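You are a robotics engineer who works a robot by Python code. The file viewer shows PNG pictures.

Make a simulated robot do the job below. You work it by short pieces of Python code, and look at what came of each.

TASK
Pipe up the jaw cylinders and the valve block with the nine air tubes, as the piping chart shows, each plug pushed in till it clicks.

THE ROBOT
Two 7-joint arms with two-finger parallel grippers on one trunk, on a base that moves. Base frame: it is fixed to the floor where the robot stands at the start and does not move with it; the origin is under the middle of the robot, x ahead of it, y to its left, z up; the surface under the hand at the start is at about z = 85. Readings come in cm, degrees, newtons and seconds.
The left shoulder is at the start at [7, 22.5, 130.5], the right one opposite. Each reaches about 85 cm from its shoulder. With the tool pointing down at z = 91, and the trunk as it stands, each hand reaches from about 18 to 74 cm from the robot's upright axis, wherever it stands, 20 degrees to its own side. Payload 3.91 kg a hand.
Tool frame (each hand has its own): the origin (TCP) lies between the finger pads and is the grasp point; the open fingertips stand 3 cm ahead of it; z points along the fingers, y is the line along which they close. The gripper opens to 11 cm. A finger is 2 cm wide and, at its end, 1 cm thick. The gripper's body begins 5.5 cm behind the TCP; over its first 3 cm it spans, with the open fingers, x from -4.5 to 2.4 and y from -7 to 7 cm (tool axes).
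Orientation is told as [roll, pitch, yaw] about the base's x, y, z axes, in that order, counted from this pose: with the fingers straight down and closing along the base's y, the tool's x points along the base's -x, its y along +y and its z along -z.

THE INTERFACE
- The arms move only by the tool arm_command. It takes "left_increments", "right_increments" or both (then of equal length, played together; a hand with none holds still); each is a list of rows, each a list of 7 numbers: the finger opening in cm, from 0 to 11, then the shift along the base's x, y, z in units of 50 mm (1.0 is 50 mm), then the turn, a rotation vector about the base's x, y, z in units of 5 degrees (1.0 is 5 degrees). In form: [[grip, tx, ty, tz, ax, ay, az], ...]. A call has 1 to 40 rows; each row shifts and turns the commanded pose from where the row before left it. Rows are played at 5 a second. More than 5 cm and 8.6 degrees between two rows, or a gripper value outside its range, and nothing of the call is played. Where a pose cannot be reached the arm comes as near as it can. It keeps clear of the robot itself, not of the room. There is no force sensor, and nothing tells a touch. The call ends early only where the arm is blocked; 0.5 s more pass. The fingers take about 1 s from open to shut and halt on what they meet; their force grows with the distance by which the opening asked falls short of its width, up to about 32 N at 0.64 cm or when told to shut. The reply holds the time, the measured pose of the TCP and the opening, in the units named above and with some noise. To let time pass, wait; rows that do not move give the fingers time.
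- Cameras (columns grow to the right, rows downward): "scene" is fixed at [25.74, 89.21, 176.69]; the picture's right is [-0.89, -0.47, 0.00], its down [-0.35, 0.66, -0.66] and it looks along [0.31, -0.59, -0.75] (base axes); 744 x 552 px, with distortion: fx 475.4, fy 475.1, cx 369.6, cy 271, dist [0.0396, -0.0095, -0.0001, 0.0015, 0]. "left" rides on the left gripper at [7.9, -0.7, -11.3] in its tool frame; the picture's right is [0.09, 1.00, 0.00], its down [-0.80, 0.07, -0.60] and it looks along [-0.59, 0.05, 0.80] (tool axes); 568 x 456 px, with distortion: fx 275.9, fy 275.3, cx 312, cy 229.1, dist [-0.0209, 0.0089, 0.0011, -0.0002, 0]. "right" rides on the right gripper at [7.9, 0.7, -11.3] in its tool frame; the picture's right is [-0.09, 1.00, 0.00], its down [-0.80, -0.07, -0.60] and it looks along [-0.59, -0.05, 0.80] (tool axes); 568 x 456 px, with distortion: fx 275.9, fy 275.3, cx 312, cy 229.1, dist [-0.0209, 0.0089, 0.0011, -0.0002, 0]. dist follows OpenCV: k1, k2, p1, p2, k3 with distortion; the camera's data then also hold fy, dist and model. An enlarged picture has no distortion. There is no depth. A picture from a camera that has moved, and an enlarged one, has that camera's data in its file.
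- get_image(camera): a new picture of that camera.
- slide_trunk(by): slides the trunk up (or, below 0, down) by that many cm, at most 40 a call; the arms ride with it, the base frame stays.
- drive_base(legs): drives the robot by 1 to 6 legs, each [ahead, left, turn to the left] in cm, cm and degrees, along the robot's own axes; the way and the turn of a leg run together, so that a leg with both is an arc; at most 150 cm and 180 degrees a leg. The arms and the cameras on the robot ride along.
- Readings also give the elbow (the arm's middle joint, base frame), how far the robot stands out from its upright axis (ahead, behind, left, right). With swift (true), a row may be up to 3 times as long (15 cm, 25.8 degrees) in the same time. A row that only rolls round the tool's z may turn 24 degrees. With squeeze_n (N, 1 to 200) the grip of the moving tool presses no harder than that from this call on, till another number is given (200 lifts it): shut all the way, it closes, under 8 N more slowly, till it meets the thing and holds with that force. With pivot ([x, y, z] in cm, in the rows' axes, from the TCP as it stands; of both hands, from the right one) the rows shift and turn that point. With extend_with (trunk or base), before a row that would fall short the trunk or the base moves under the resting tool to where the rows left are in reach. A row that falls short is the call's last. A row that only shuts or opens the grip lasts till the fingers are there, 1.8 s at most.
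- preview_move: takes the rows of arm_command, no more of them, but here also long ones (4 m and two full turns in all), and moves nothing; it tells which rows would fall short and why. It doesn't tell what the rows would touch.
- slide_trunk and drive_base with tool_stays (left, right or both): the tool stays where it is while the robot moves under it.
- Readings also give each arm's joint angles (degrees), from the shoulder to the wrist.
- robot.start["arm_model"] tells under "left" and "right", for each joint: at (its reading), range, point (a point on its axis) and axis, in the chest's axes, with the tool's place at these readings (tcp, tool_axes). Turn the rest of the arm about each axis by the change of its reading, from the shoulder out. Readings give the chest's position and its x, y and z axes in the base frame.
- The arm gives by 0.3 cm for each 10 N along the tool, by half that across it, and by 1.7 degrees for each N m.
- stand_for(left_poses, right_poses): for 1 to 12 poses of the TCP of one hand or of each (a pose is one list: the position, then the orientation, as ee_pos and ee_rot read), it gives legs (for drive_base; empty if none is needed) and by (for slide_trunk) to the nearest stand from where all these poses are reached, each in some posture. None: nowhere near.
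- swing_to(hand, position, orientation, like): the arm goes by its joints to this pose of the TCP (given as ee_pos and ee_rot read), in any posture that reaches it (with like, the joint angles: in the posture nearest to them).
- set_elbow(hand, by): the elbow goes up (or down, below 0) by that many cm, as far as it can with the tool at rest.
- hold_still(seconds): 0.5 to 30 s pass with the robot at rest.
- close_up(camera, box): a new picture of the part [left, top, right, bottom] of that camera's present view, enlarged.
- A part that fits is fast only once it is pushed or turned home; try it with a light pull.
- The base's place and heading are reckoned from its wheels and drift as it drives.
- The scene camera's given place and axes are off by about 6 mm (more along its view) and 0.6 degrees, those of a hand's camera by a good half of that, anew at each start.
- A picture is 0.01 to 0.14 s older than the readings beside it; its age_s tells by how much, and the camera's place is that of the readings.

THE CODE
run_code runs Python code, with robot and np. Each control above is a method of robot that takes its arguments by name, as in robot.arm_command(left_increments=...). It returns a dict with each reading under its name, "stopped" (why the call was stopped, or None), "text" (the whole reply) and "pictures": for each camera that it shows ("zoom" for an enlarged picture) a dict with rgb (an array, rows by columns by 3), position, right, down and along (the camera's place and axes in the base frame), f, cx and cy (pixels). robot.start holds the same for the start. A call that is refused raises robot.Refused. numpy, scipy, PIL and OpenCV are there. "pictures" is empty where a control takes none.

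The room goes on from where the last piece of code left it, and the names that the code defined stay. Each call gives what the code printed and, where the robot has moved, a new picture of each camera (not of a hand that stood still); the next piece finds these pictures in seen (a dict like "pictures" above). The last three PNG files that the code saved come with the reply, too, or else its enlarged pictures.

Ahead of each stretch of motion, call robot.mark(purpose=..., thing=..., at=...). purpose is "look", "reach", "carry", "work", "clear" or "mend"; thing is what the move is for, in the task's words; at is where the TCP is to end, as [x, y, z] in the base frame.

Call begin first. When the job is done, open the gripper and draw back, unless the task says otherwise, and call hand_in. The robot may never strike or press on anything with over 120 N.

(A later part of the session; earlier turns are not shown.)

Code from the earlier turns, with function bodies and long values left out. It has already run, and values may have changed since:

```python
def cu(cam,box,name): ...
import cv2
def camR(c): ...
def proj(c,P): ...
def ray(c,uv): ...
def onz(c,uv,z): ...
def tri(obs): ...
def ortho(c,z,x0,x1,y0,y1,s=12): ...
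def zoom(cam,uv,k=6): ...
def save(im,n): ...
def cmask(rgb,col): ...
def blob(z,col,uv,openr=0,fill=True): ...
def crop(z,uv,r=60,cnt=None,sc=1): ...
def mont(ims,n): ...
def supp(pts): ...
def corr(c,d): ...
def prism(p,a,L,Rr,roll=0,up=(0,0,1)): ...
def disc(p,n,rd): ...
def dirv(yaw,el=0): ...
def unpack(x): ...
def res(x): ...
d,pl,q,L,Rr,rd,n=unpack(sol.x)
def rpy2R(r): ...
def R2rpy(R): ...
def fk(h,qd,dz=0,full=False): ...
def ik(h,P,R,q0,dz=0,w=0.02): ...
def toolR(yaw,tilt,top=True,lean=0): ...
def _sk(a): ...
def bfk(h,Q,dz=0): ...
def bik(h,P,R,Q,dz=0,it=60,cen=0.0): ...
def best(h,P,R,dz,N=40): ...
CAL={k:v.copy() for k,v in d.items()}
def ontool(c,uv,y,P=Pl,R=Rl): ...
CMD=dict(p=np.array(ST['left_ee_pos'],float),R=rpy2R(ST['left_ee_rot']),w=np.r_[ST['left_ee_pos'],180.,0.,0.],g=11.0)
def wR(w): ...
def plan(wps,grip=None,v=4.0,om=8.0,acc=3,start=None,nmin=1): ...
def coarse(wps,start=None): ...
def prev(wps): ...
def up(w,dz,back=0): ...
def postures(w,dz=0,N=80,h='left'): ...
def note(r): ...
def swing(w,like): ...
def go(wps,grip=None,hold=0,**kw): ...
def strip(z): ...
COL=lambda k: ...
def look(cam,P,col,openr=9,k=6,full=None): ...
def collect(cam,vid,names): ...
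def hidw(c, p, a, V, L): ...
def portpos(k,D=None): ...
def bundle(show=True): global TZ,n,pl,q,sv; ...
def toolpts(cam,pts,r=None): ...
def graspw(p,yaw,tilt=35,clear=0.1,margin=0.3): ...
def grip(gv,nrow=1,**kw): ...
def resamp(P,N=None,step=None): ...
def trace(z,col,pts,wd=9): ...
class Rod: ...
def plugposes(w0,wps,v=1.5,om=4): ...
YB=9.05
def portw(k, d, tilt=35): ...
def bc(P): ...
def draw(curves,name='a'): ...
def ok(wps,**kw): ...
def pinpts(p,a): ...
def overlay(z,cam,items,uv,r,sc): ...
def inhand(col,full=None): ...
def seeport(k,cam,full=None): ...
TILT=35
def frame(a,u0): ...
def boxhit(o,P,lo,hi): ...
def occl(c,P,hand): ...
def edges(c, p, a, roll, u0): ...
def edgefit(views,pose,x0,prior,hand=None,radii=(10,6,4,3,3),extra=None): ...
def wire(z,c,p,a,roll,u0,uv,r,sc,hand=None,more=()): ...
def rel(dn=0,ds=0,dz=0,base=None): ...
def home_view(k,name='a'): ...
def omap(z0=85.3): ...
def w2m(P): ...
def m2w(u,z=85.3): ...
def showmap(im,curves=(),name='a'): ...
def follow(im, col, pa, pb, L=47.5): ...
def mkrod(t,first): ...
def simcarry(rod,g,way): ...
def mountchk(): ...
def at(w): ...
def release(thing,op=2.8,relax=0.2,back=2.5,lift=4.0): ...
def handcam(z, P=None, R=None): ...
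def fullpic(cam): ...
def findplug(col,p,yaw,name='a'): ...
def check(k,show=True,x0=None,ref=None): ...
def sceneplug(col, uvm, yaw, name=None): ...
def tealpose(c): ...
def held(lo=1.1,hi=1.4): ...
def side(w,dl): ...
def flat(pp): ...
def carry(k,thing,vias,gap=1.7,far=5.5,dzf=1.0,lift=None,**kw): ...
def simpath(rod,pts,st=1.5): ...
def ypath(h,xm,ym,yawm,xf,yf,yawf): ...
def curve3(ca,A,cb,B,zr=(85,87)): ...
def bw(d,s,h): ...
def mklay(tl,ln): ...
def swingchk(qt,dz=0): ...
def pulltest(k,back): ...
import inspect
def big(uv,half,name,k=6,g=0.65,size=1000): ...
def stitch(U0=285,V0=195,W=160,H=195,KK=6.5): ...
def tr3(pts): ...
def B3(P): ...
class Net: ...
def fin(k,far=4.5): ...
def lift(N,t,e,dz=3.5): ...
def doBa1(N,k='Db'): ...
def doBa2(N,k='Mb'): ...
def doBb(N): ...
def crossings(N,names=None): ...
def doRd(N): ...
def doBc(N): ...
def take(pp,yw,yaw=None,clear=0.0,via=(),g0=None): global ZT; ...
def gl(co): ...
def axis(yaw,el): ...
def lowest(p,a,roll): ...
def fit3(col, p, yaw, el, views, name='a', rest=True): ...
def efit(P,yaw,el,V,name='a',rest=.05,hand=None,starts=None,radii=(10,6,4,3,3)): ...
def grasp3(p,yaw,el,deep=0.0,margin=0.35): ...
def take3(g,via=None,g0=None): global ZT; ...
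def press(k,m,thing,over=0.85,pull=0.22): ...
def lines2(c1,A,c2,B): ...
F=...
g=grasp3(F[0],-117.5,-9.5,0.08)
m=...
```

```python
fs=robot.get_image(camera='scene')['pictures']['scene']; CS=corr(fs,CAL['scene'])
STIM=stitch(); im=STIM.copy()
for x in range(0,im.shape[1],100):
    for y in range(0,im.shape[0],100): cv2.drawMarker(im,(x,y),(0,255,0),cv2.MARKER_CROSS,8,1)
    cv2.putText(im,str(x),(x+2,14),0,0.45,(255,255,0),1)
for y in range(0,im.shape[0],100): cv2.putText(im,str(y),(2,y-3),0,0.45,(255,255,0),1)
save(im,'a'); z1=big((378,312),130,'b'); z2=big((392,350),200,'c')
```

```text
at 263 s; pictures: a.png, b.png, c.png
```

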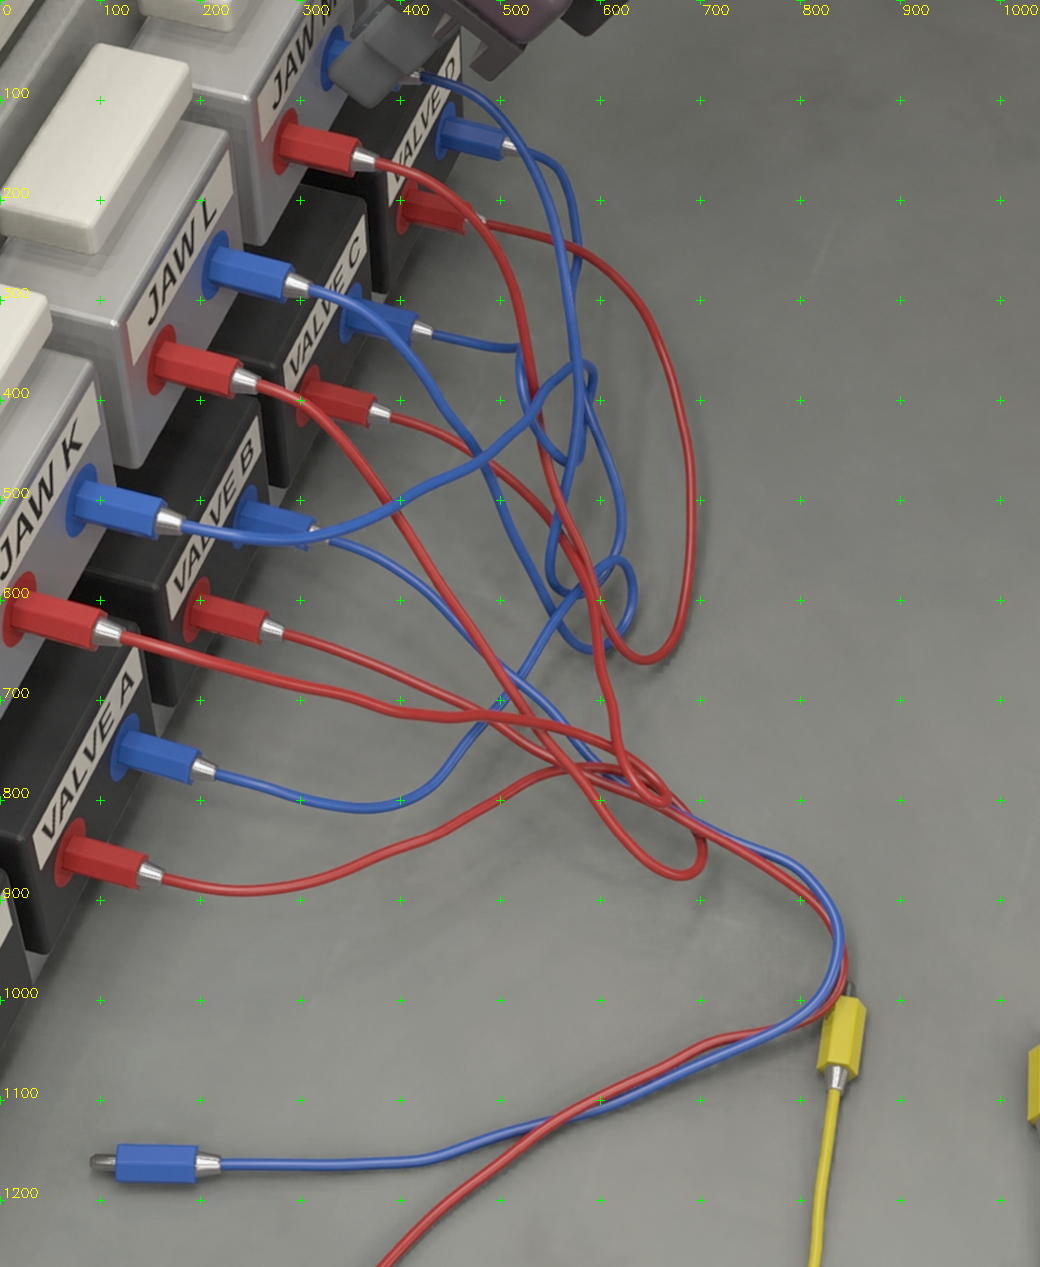

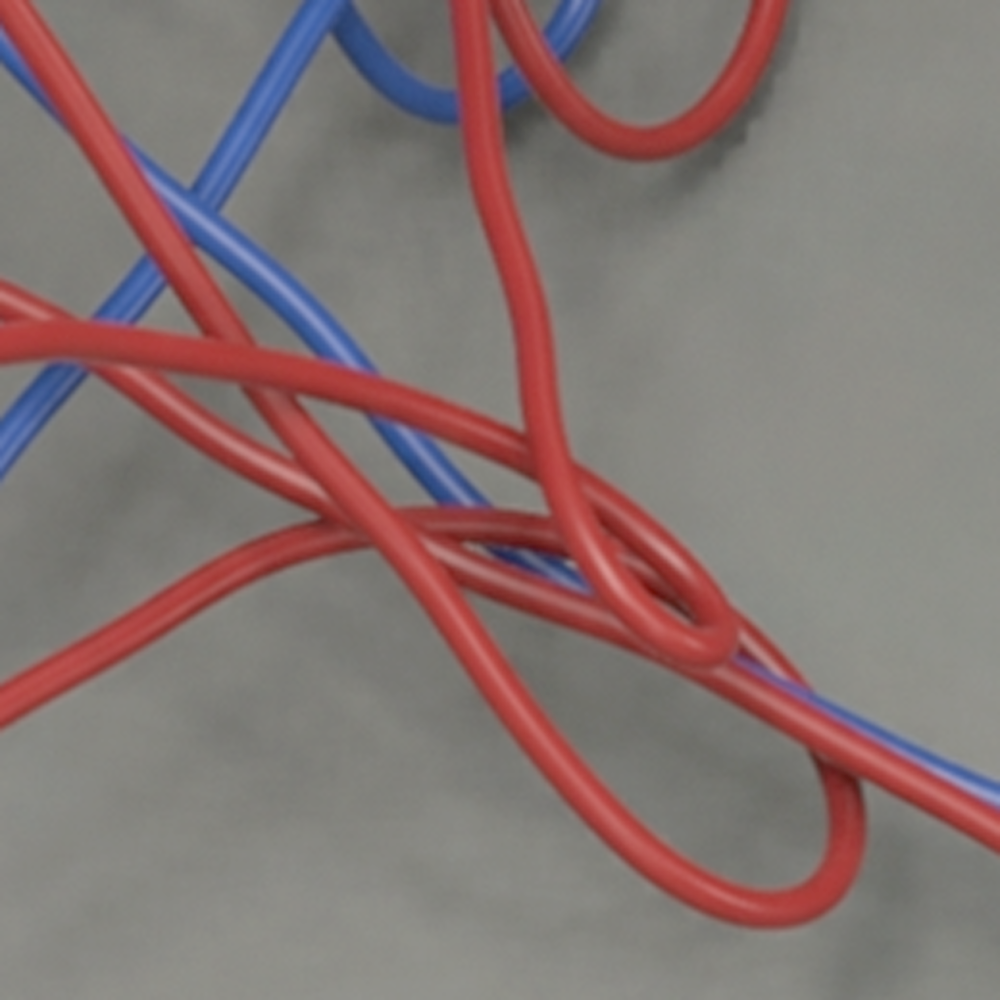

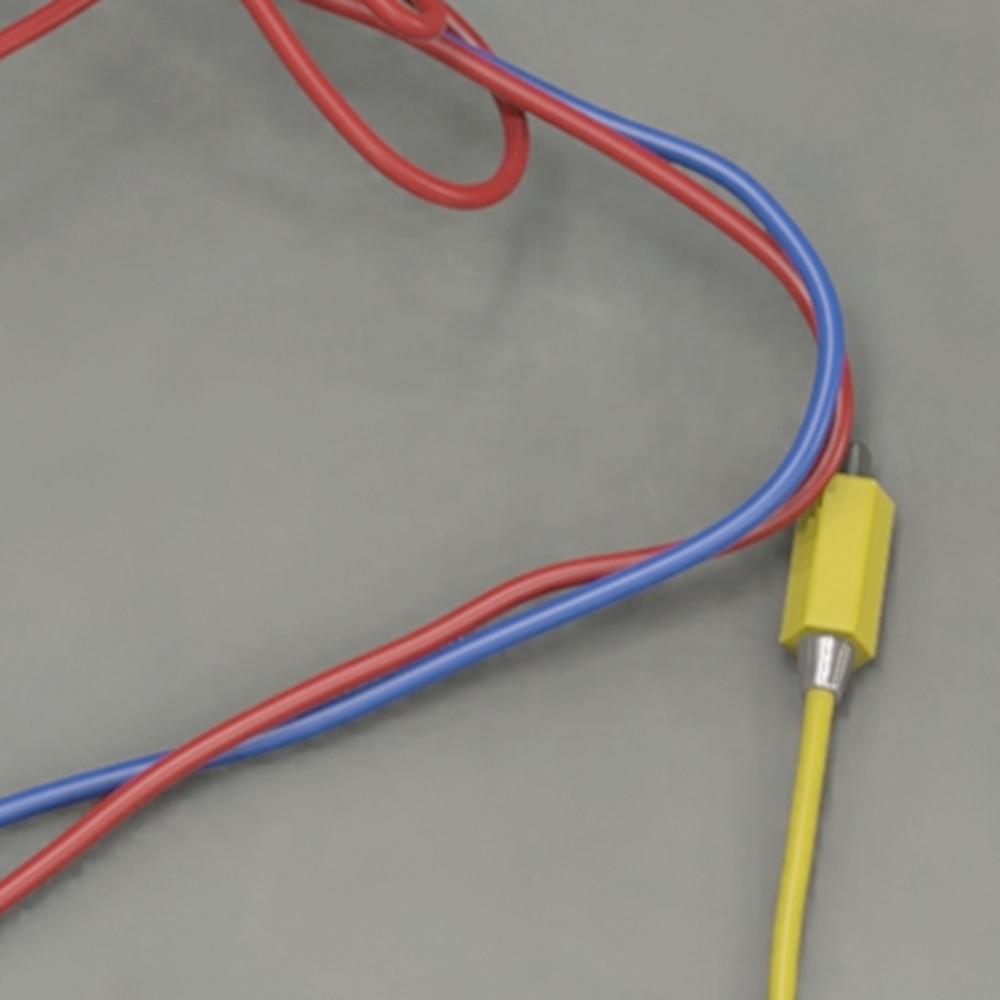

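```python
pR,yR=sceneplug('R',(54.2,57.3),80); pB,yB=sceneplug('B',(61.3,51.2),25)
for yaw in (80,70,62):
    g=graspw(pR,yaw,TILT,0.05,0.35); w_=rel(-2.3+.25,0,3.5)
    way=[np.r_[bw(11,22,25.5),22,TILT],np.r_[bw(14,40,19),yaw-15,TILT],up(g,4.5)]
    nxt=[g,up(g,3.5),np.r_[bw(15,39,16),45,TILT],np.r_[bw(14,26,23.5),18,TILT],np.r_[bw(12,11,24.5),9,TILT],up(portw('Nr',4.3),.8),portw('Nr',-1)]
    print(yaw,ok([w_]+way+[g]),ok([w_]+way+nxt))
```

```text
scene plug [54.14 57.25 85.56] 77.0 cost 2.1 d,s [-11.725  48.036]
scene plug [61.2  51.34 85.56] 24.9 cost 1.6 d,s [-5.687 41.093]
80 True True
70 True True
62 True True
at 263 s; pictures: scene, 833_zoom.png, 835_zoom.png
```

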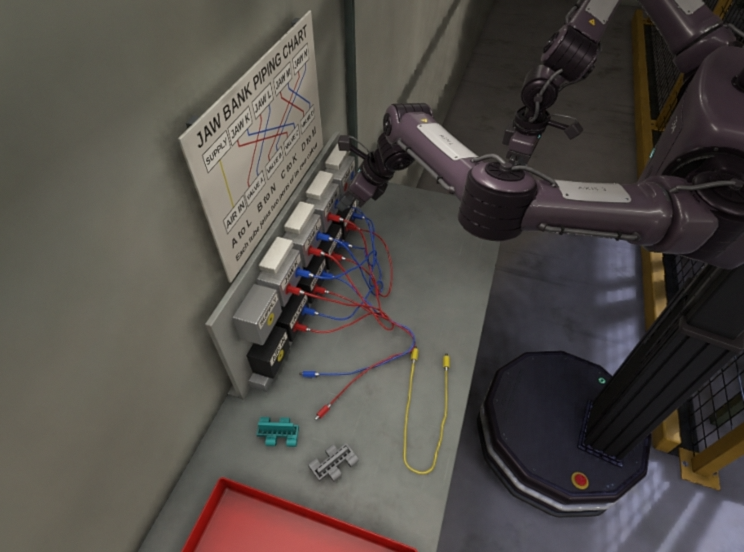

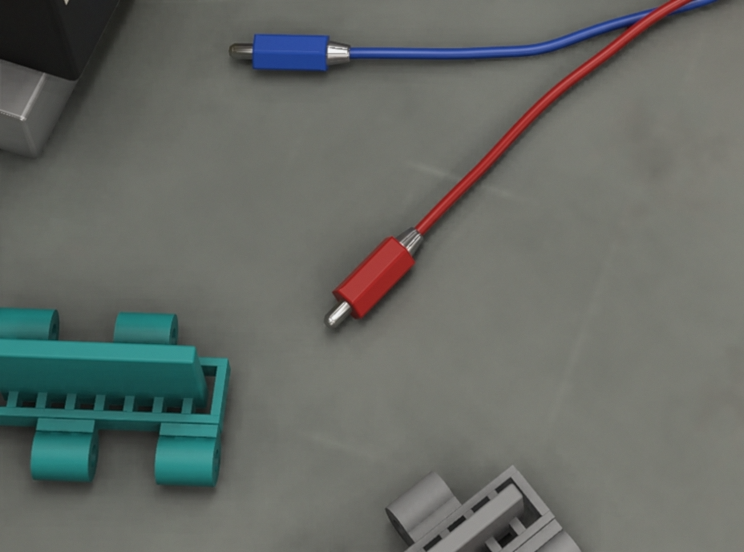

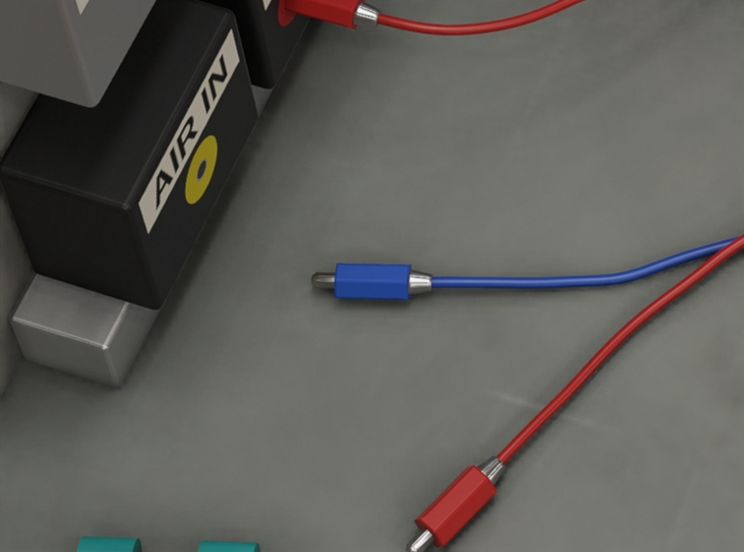

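```python
g=graspw(pR,73,TILT,0.05,0.35); way=[np.r_[bw(11,22,25.5),22,TILT],np.r_[bw(14,41,19.5),56,TILT],up(g,4.5)]
release('blue plug in jaw M',op=2.8,relax=0.25,back=2.3,lift=3.5)
robot.mark(purpose='reach',thing='free plug of the red tube from valve B',at=at(g))
go(way,grip=3.0,hold=1)
pp,yw,cost=findplug('R',pR,yR); pp=flat(pp); print(pp)
```

```text
t 265.1 pos [67.05, 17.96, 109.93] rot [0.4, 34.9, -170.7] open 2.85 q [ 100   33 -102   83  -66  -20  -34]  
   err [ 0.28  0.21 -0.04] [-0.34  0.05  0.02] base [0.02, 0.06, -0.2] trunk [-80.0, 14.0]
{"left joints allow a turn about the tool's z of": [160.0, -220.0]}
t 269.2 pos [53.9, 55.94, 92.51] rot [-0.1, 34.8, -107.3] open 3.05 q [  83   59 -110   69  -61  -29   -5]  
   err [ 0.22  0.22 -0.07] [-0.17  0.14 -0.24] base [0.02, 0.06, -0.2] trunk [-80.0, 14.0]
{"left joints allow a turn about the tool's z of": [180.0, -190.0]}
plug [53.93 57.   85.57] yaw 76.1 moved [-0.22 -0.25  0.01] cost 1.2
[53.928 57.    85.56 ]
at 269 s; pictures: scene, left, a.png
```

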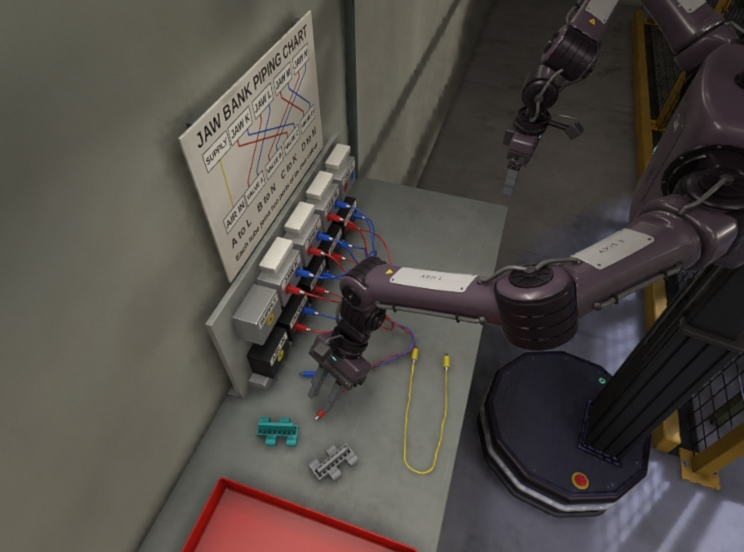

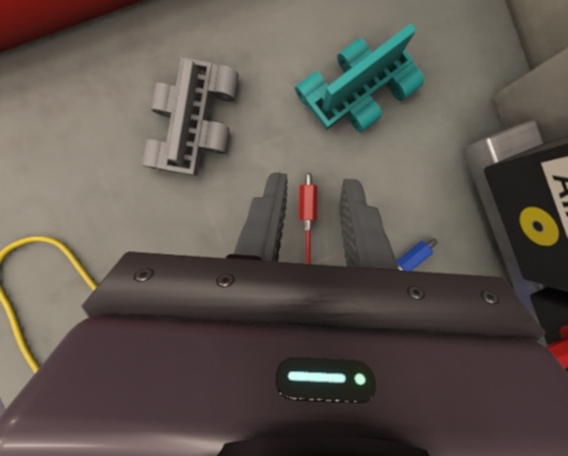

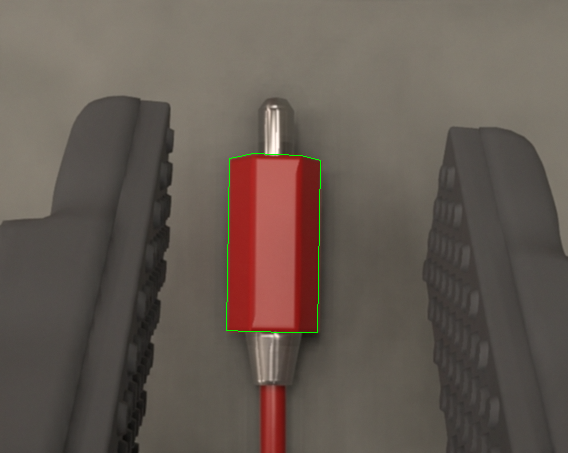

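```python
g=take(pp,yw,yaw=75,clear=0.03); print(held(1.05))
```

```text
t 271.0 pos [53.69, 55.66, 88.05] rot [0.1, 35.0, -105.2] open 1.27 q [  77   54 -111   63  -56  -28   -3]  
   err [ 0.17  0.2  -0.01] [-0.02 -0.08 -0.26] base [0.02, 0.06, -0.2] trunk [-80.0, 14.0]
{"left joints allow a turn about the tool's z of": [180.0, -360.0]}
True
at 271 s; pictures: scene, left, a.png
```

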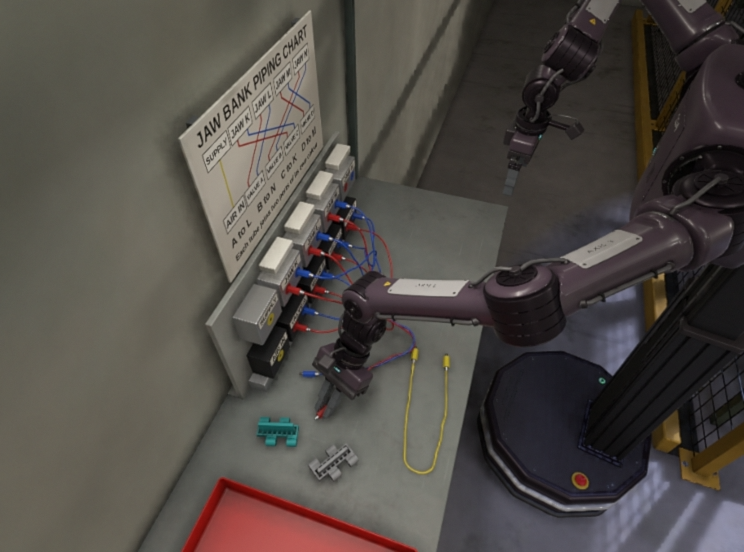

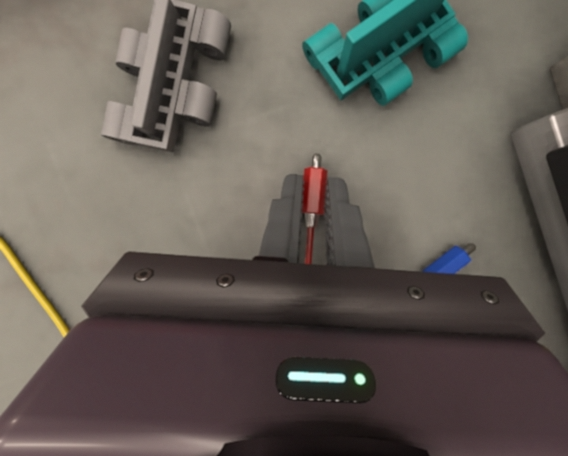

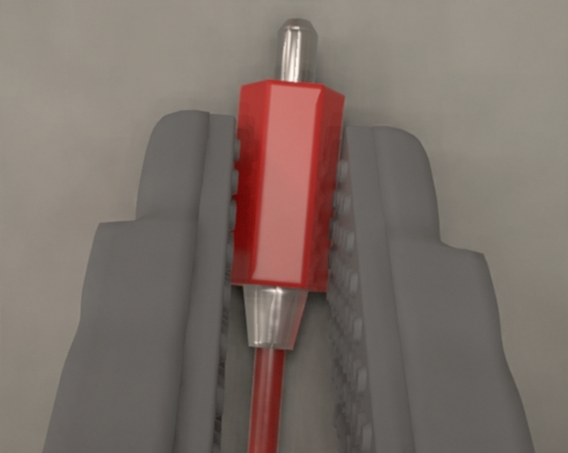

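```python
robot.mark(purpose='carry',thing='red tube from valve B to jaw N',at=at(portw('Nr',0,TILT)))
way=[up(CMD['w'],3.5),np.r_[bw(14,42,19),50,TILT],np.r_[bw(13,27,25.5),20,TILT],np.r_[bw(11.5,12,24.5),9,TILT]]
if ok(way+[up(portw('Nr',4.3),.8),portw('Nr',-1)]):
    go(way,v=3.2,hold=1)
    z=robot.close_up(camera='scene',box=[260,190,500,430])['pictures']['zoom']; save(np.clip(255*(z['rgb']/255.)**0.75,0,255).astype(np.uint8),'a')
```

```text
t 275.2 pos [60.28, 21.92, 109.45] rot [0.1, 34.9, -170.9] open 1.09 q [ 102   47 -102  102  -69  -24  -29]  
   err [ 0.26  0.23 -0.05] [-0.1   0.09  0.04] base [0.02, 0.06, -0.2] trunk [-80.0, 14.0]
{"left joints allow a turn about the tool's z of": [160.0, -210.0]}
at 275 s; pictures: scene, left, a.png
```

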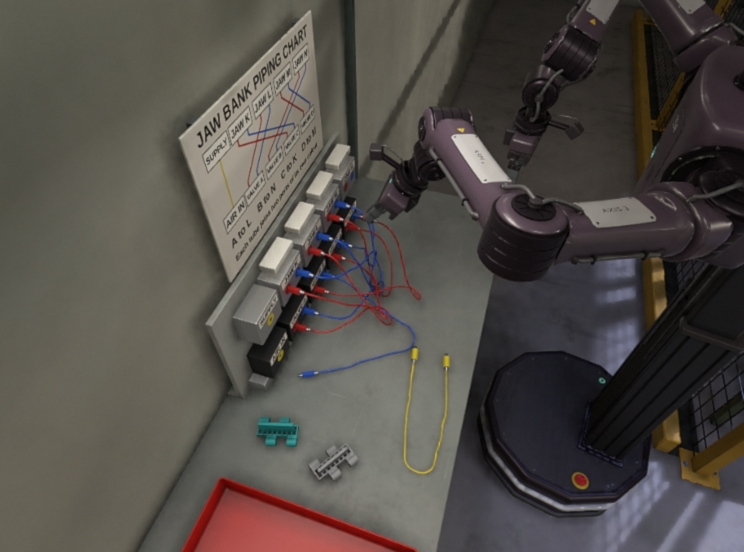

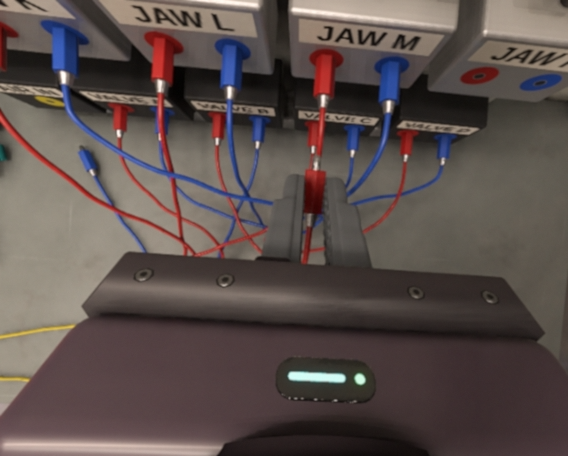

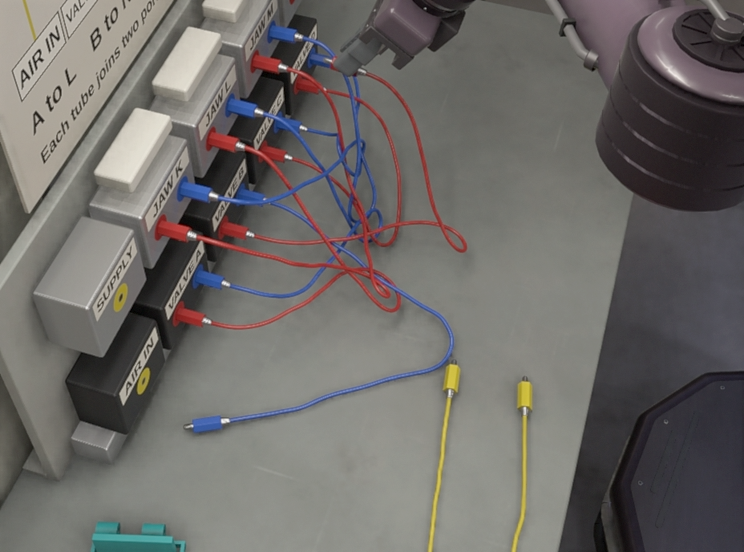

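```python
go([np.r_[bw(8.6,3.2,22.9),YB,TILT],portw('Nr',3.4)+[0,0,.25,0,0],portw('Nr',1.8)],v=2.4,hold=1)
m=check('Nr',x0=np.array([0.1,-0.02,0.0,0,1.5,30]))
```

```text
t 278.0 pos [68.85, 11.93, 106.45] rot [0.1, 34.9, -170.9] open 1.09 q [  96   21 -103   73  -63  -22  -32]  
   err [ 0.29  0.27 -0.04] [-0.1   0.09 -0.01] base [0.02, 0.06, -0.2] trunk [-80.0, 14.0]
{"left joints allow a turn about the tool's z of": [160.0, -360.0]}
hand shift [0.23 0.08] scene port px [-0.4  0.5]
in hand [fwd,left,up,yaw,pitch,roll] [ 0.1  -0.09 -0.07  0.64  1.16 23.31] alts [(-0.02, -21)]
tip-port [n,s,z] [-0.58  0.01 -0.07] shoulder gap 1.48 axis yaw,el 0.6 1.2
at 278 s; pictures: scene, left, a.png
```

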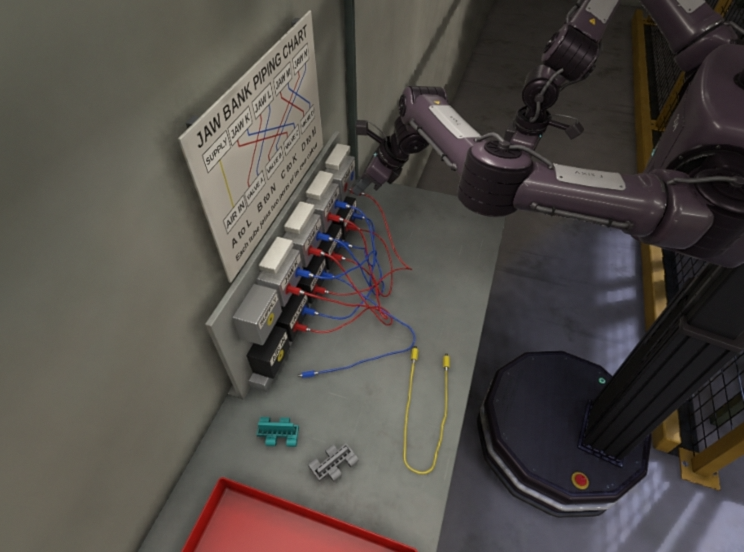

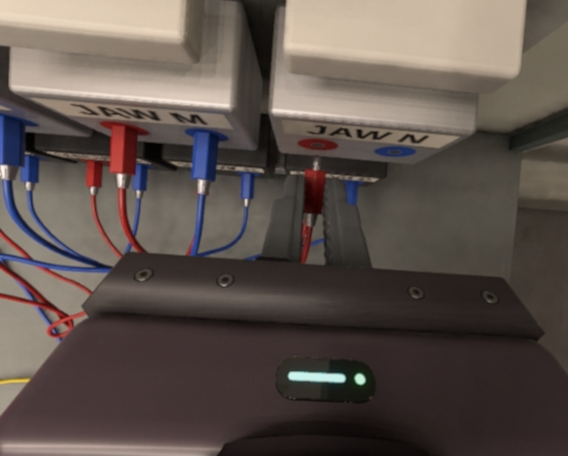

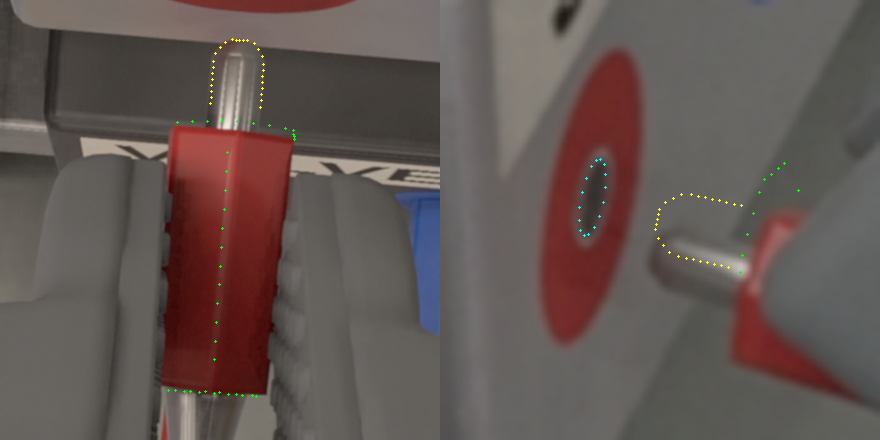

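```python
src=inspect.getsource(check).replace("def check(k,show=True,x0=None,ref=None):","def check(k,show=True,x0=None,ref=None):").replace("pri=lambda x:np.array([x[2]/.15,x[4]/2,x[3]/2])","pri=lambda x:np.array([x[2]/.5,x[4]/3,x[3]/2])").replace("for r0,u_ in ((0,0),(0,-.17),(0,.17),(30,0))]","for r0,u_ in ([(0,0),(0,-.17),(0,.17),(0,-.35)] if LAST['left_opening']>1.18 else [(30,0),(30,.22),(30,-.22),(30,-.45)])]")
exec(src)
m=check('Nr',x0=np.array([0.05,-0.03,-0.45,0,0,30]))
```

```text
hand shift [0.23 0.08] scene port px [-0.3  0.5]
in hand [fwd,left,up,yaw,pitch,roll] [ 0.14 -0.02 -0.58 -0.5   4.34 29.92] alts [(-0.42, -35)]
tip-port [n,s,z] [-0.54  0.05 -0.47] shoulder gap 1.44 axis yaw,el -0.5 4.3
at 278 s; pictures: a.png
```

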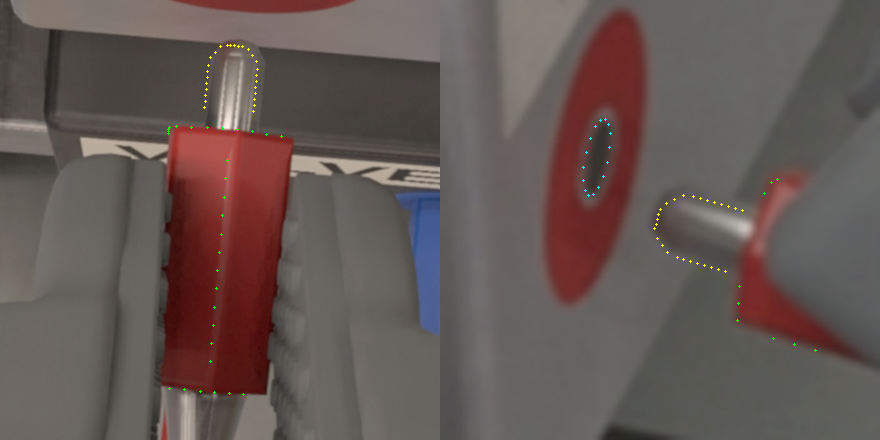

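```python
v_=CMD['R'].T@(m['tip']-CMD['p']); w=CMD['w'].copy(); w[4]=32.0; w[:3]=q['Nr']-0.42*n-wR(w)@v_
go([w],v=0.5,acc=1,hold=1)
m=check('Nr',x0=m['x'])
```

```text
t 278.9 pos [68.92, 11.76, 107.08] rot [0.0, 31.9, -170.9] open 1.09 q [  97   20 -102   69  -66  -18  -33]  
   err [ 0.07  0.1  -0.09] [-0.02  0.1   0.05] base [0.02, 0.06, -0.2] trunk [-80.0, 14.0]
{"left joints allow a turn about the tool's z of": [160.0, -360.0]}
hand shift [0.15 0.11] scene port px [-0.3  0.5]
in hand [fwd,left,up,yaw,pitch,roll] [ 0.16 -0.05 -0.57  0.31  7.25 27.64] alts [(-0.3, -29)]
tip-port [n,s,z] [-0.48  0.03  0.13] shoulder gap 1.37 axis yaw,el 0.3 4.2
at 279 s; pictures: scene, left, a.png
```

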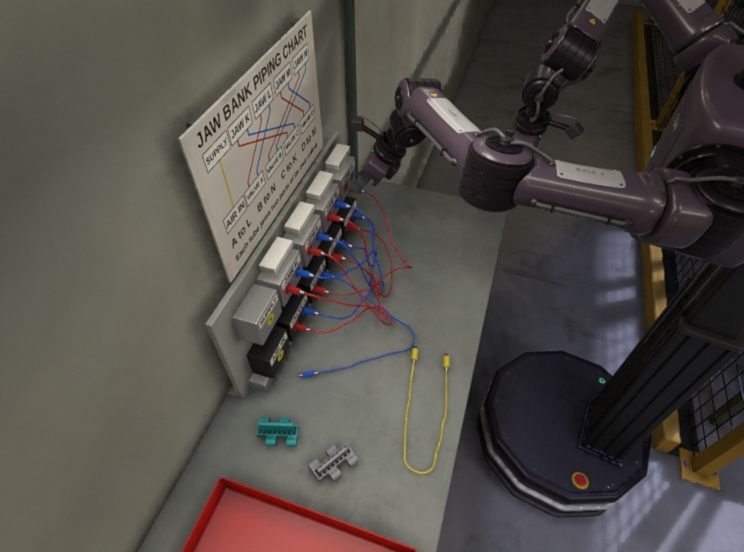

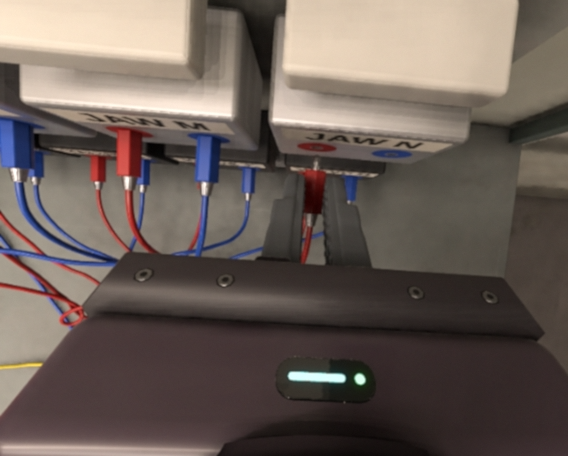

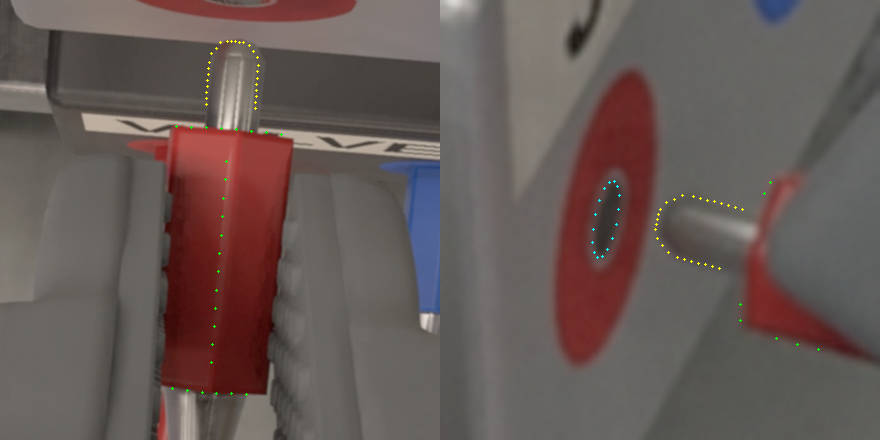

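```python
m['e'][2]=0.1
print(press('Nr',m,'red plug into jaw N',over=0.8,pull=0.2))
```

```text
t 280.7 pos [70.45, 12.07, 107.14] rot [-0.1, 30.9, -171.3] open 1.1 q [  96   17 -102   61  -65  -15  -38]  
   err [-0.55  0.1   0.07] [-0.09  1.1  -0.3 ] base [0.0, 0.06, -0.2] trunk [-80.0, 14.0]
{"left joints allow a turn about the tool's z of": [160.0, -360.0]}
lag under push 0.65 chest x 0.14
t 281.6 pos [70.51, 11.96, 106.95] rot [0.1, 32.1, -170.9] open 1.09 q [  96   18 -102   65  -65  -17  -36]  
   err [ 0.5   0.15 -0.12] [-0.07 -0.11 -0.  ] base [0.05, 0.06, -0.2] trunk [-80.0, 14.0]
{"left joints allow a turn about the tool's z of": [160.0, -360.0]}
lag under pull -0.4 chest x 0.77
True
at 282 s; pictures: scene, left, a.png
```

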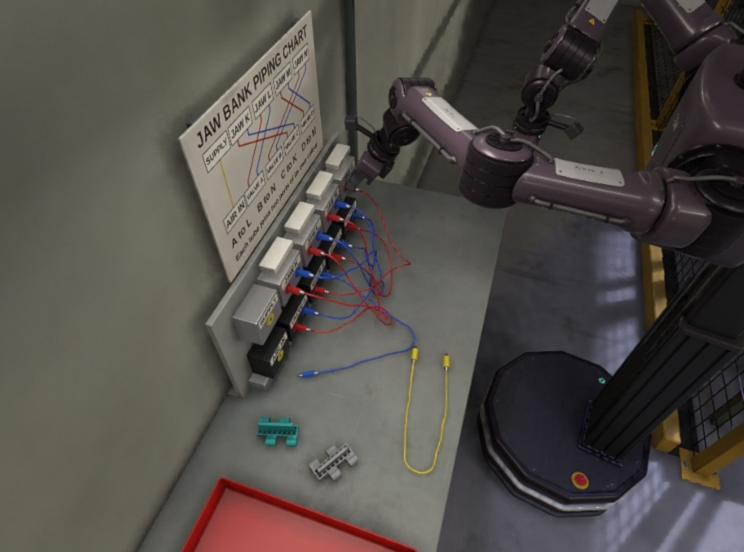

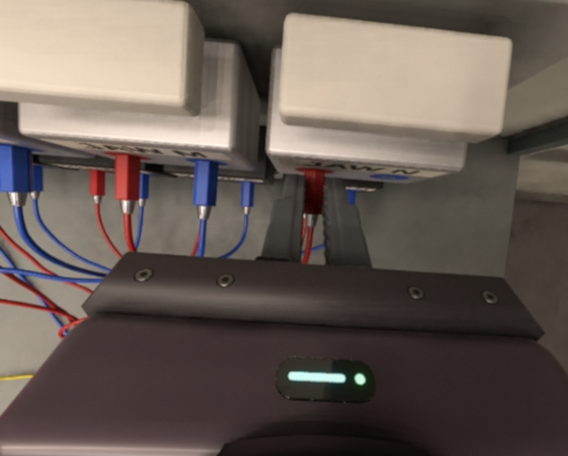

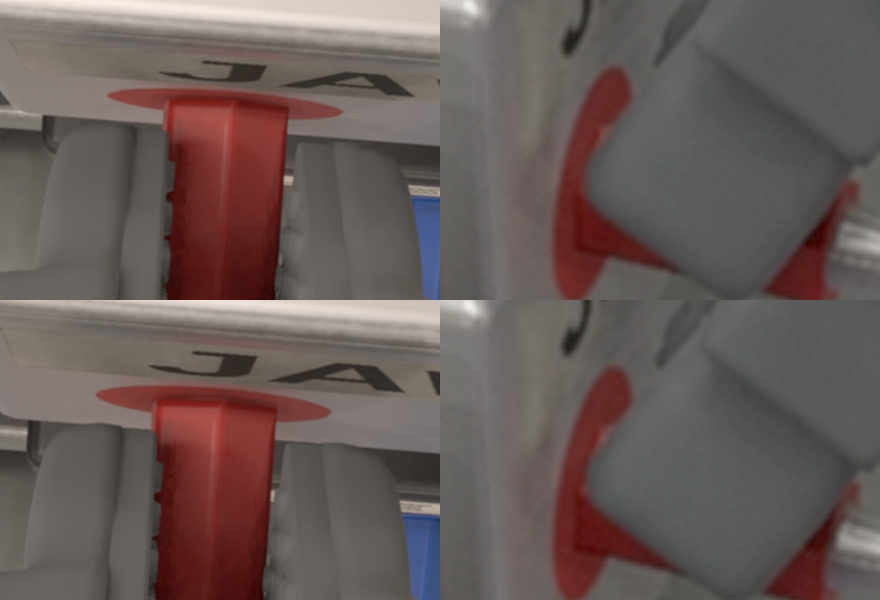

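```python
p0=onz(CS,(308,374),85.6); zs=zoom('scene',(320,372),6); cs_=corr(zs,CAL['scene']); cc,_=blob(zs,'B',proj(cs_,p0)[0],7); p0=onz(cs_,cc,85.6)
Fs=efit(p0,35,0,[(zs,cs_,.7,1.2)],'a',starts=[(dy,de,r0) for dy in (-3,3) for de in (0,-5) for r0 in (0,20,40)]); print(B3(Fs[0]))
z1=big((385,305),200,'b')
```

```text
plug [61.33 51.5  85.69] yaw,el,roll [38.7  3.6 -1.1] low 85.01 alts [([39.0, 4.0, -1.0], -72), ([39.0, 4.0, -1.0], -72), ([38.0, 2.0, -1.0], -72), ([37.0, 2.0, 59.0], -71)]
[[ 5.532 41.23   0.691]]
at 282 s; pictures: a.png, b.png
```

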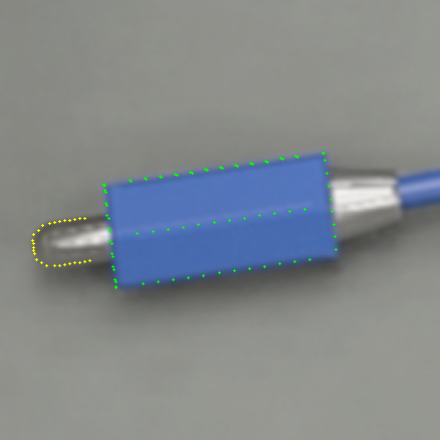

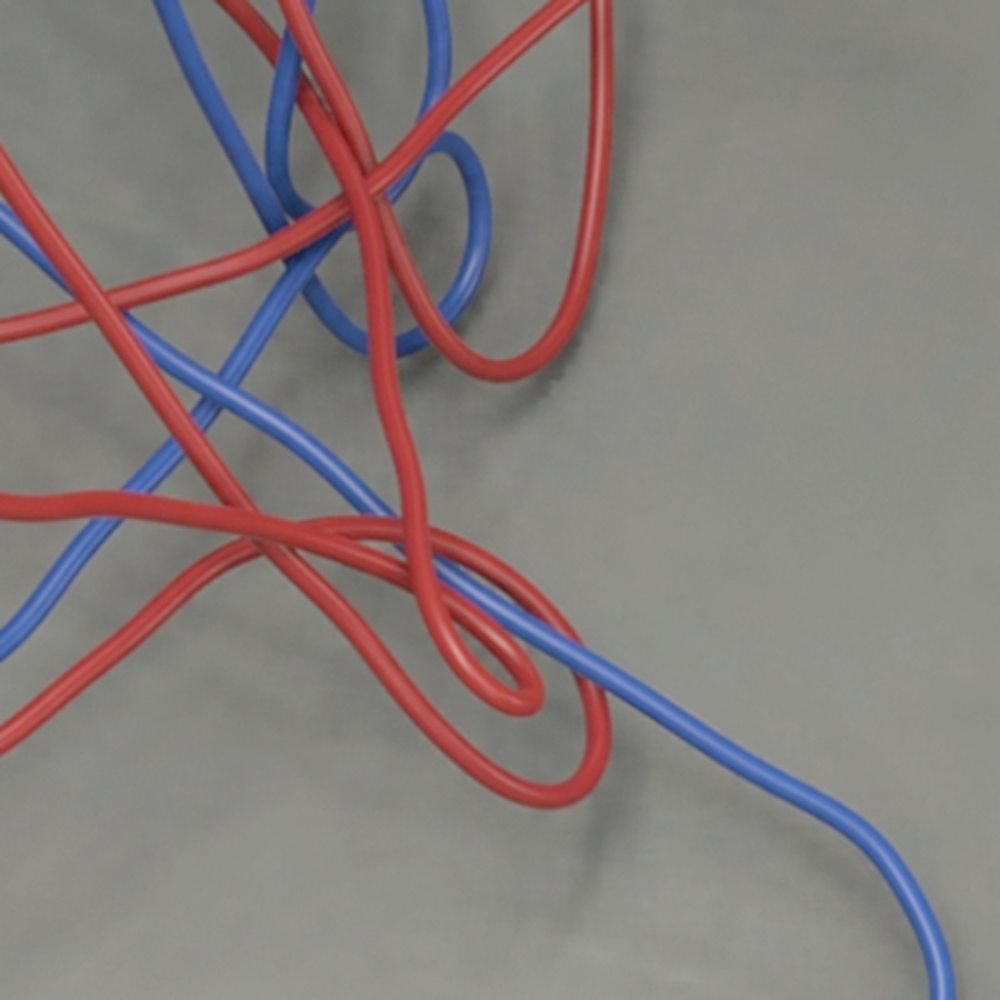

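```python
pB=np.r_[Fs[0][:2],85.56]; g=graspw(pB,33,TILT,0.03,0.35); w_=rel(-2.3+.3,0,3.5)
way=[np.r_[bw(11,14,26.5),12,TILT],np.r_[bw(14,32,24),22,TILT],np.r_[bw(12.5,40.5,14),30,TILT],up(g,4.5)]
nxt=[g,up(g,3.5,1.5),np.r_[bw(13.5,39.5,15),25,TILT],np.r_[bw(13,27,24.5),15,TILT],np.r_[bw(11,11,24.5),9,TILT],np.r_[bw(8.5,0,23.5),9,TILT],portw('Nb',3),portw('Nb',-1)]
if ok([w_]+way+[g]) and ok([w_]+way+nxt):
    release('red plug in jaw N',op=2.8,relax=0.3,back=2.3,lift=3.5)
    robot.mark(purpose='reach',thing='free plug of the blue tube from valve B',at=at(g))
    go(way,grip=3.0,hold=1)
    pp,yw,cost=findplug('B',pB,37); pp=flat(pp); print(pp)
```

```text
t 283.3 pos [68.2, 11.66, 110.47] rot [0.2, 32.1, -170.9] open 2.79 q [ 100   21 -100   72  -70  -18  -32]  
   err [ 0.16  0.16 -0.1 ] [-0.15 -0.13 -0.06] base [0.02, 0.06, -0.2] trunk [-80.0, 14.0]
{"left joints allow a turn about the tool's z of": [160.0, -220.0]}
t 287.8 pos [60.1, 50.77, 92.49] rot [0.2, 34.8, -146.8] open 2.98 q [  85   63 -114   76  -38  -21  -46]  
   err [ 0.11  0.14 -0.07] [-0.25  0.08  0.09] base [0.02, 0.06, -0.2] trunk [-80.0, 14.0]
{"left joints allow a turn about the tool's z of": [140.0, -360.0]}
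plug [61.19 51.27 85.45] yaw 36.3 moved [-0.13 -0.23 -0.11] cost 1.5
[61.186 51.27  85.56 ]
at 288 s; pictures: scene, left, a.png
```

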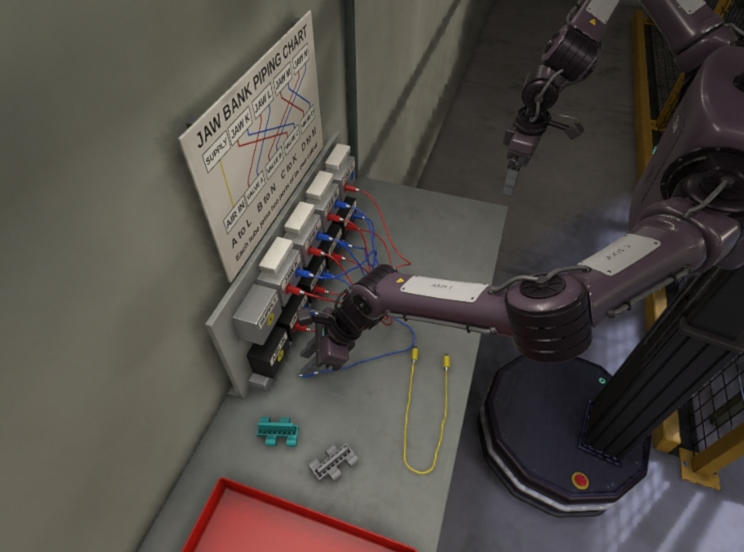

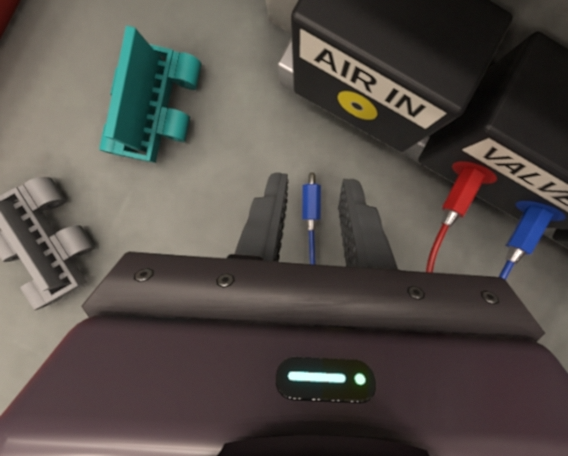

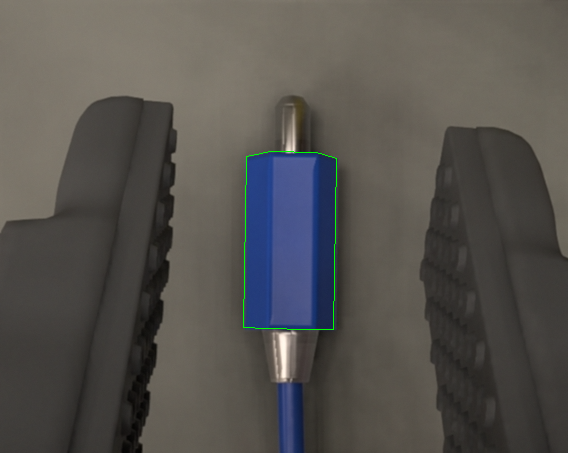

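```python
g=take(pp,yw,yaw=35,clear=-0.03); print(held(1.05))
```

```text
t 289.5 pos [59.98, 50.55, 88.08] rot [0.0, 34.9, -145.0] open 1.27 q [  79   58 -114   70  -33  -21  -44]  
   err [0.09 0.2  0.08] [-0.06  0.08 -0.  ] base [0.02, 0.06, -0.2] trunk [-80.0, 14.0]
{"left joints allow a turn about the tool's z of": [140.0, -360.0]}
True
at 290 s; pictures: scene, left, a.png
```

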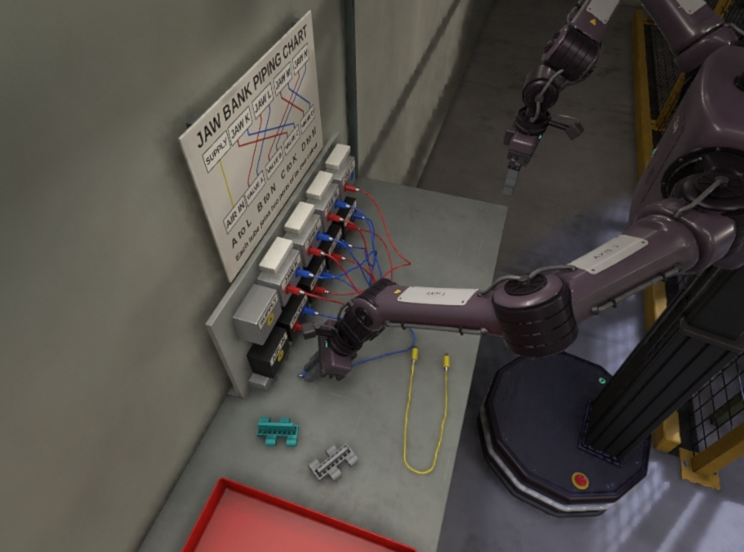

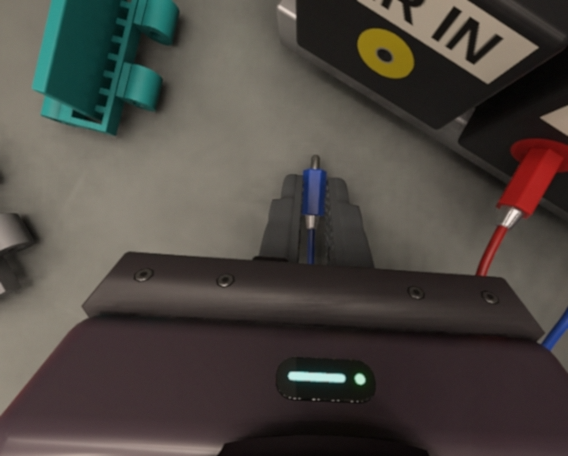

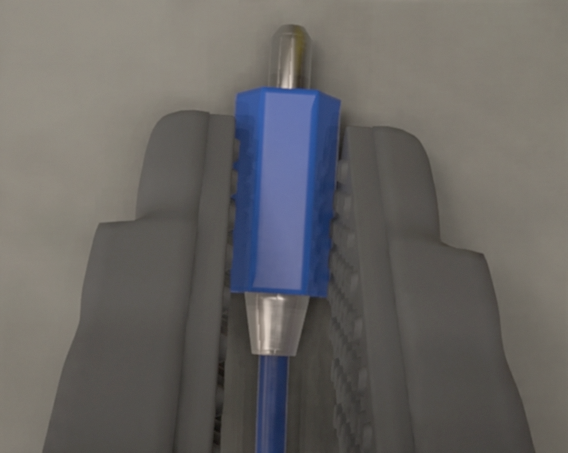

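```python
robot.mark(purpose='carry',thing='blue tube from valve B to jaw N',at=at(portw('Nb',0,TILT)))
way=[up(CMD['w'],3.5,1.2),np.r_[bw(13.5,40.5,18),25,TILT],np.r_[bw(14.5,27,27),15,TILT],np.r_[bw(12.5,10,25.5),9,TILT]]
if ok(way+[np.r_[bw(8.5,-1,23.3),9,TILT],portw('Nb',3),portw('Nb',-1)]):
    go(way,v=3.0,hold=1)
    z=robot.close_up(camera='scene',box=[280,170,480,380])['pictures']['zoom']; save(np.clip(255*(z['rgb']/255.)**0.75,0,255).astype(np.uint8),'a')
    z=zoom('left',(314,200),4.5); save(np.hstack([np.clip(255*(Z['rgb']/255.)**0.75,0,255).astype(np.uint8) for Z in (ZT,z)]),'b')
```

```text
t 293.8 pos [59.53, 19.72, 110.58] rot [0.1, 35.1, -170.8] open 1.27 q [ 103   44 -101  103  -72  -24  -24]  
   err [0.18 0.16 0.08] [-0.07 -0.11  0.14] base [0.02, 0.06, -0.2] trunk [-80.0, 14.0]
{"left joints allow a turn about the tool's z of": [160.0, -200.0]}
at 294 s; pictures: scene, left, a.png, b.png
```

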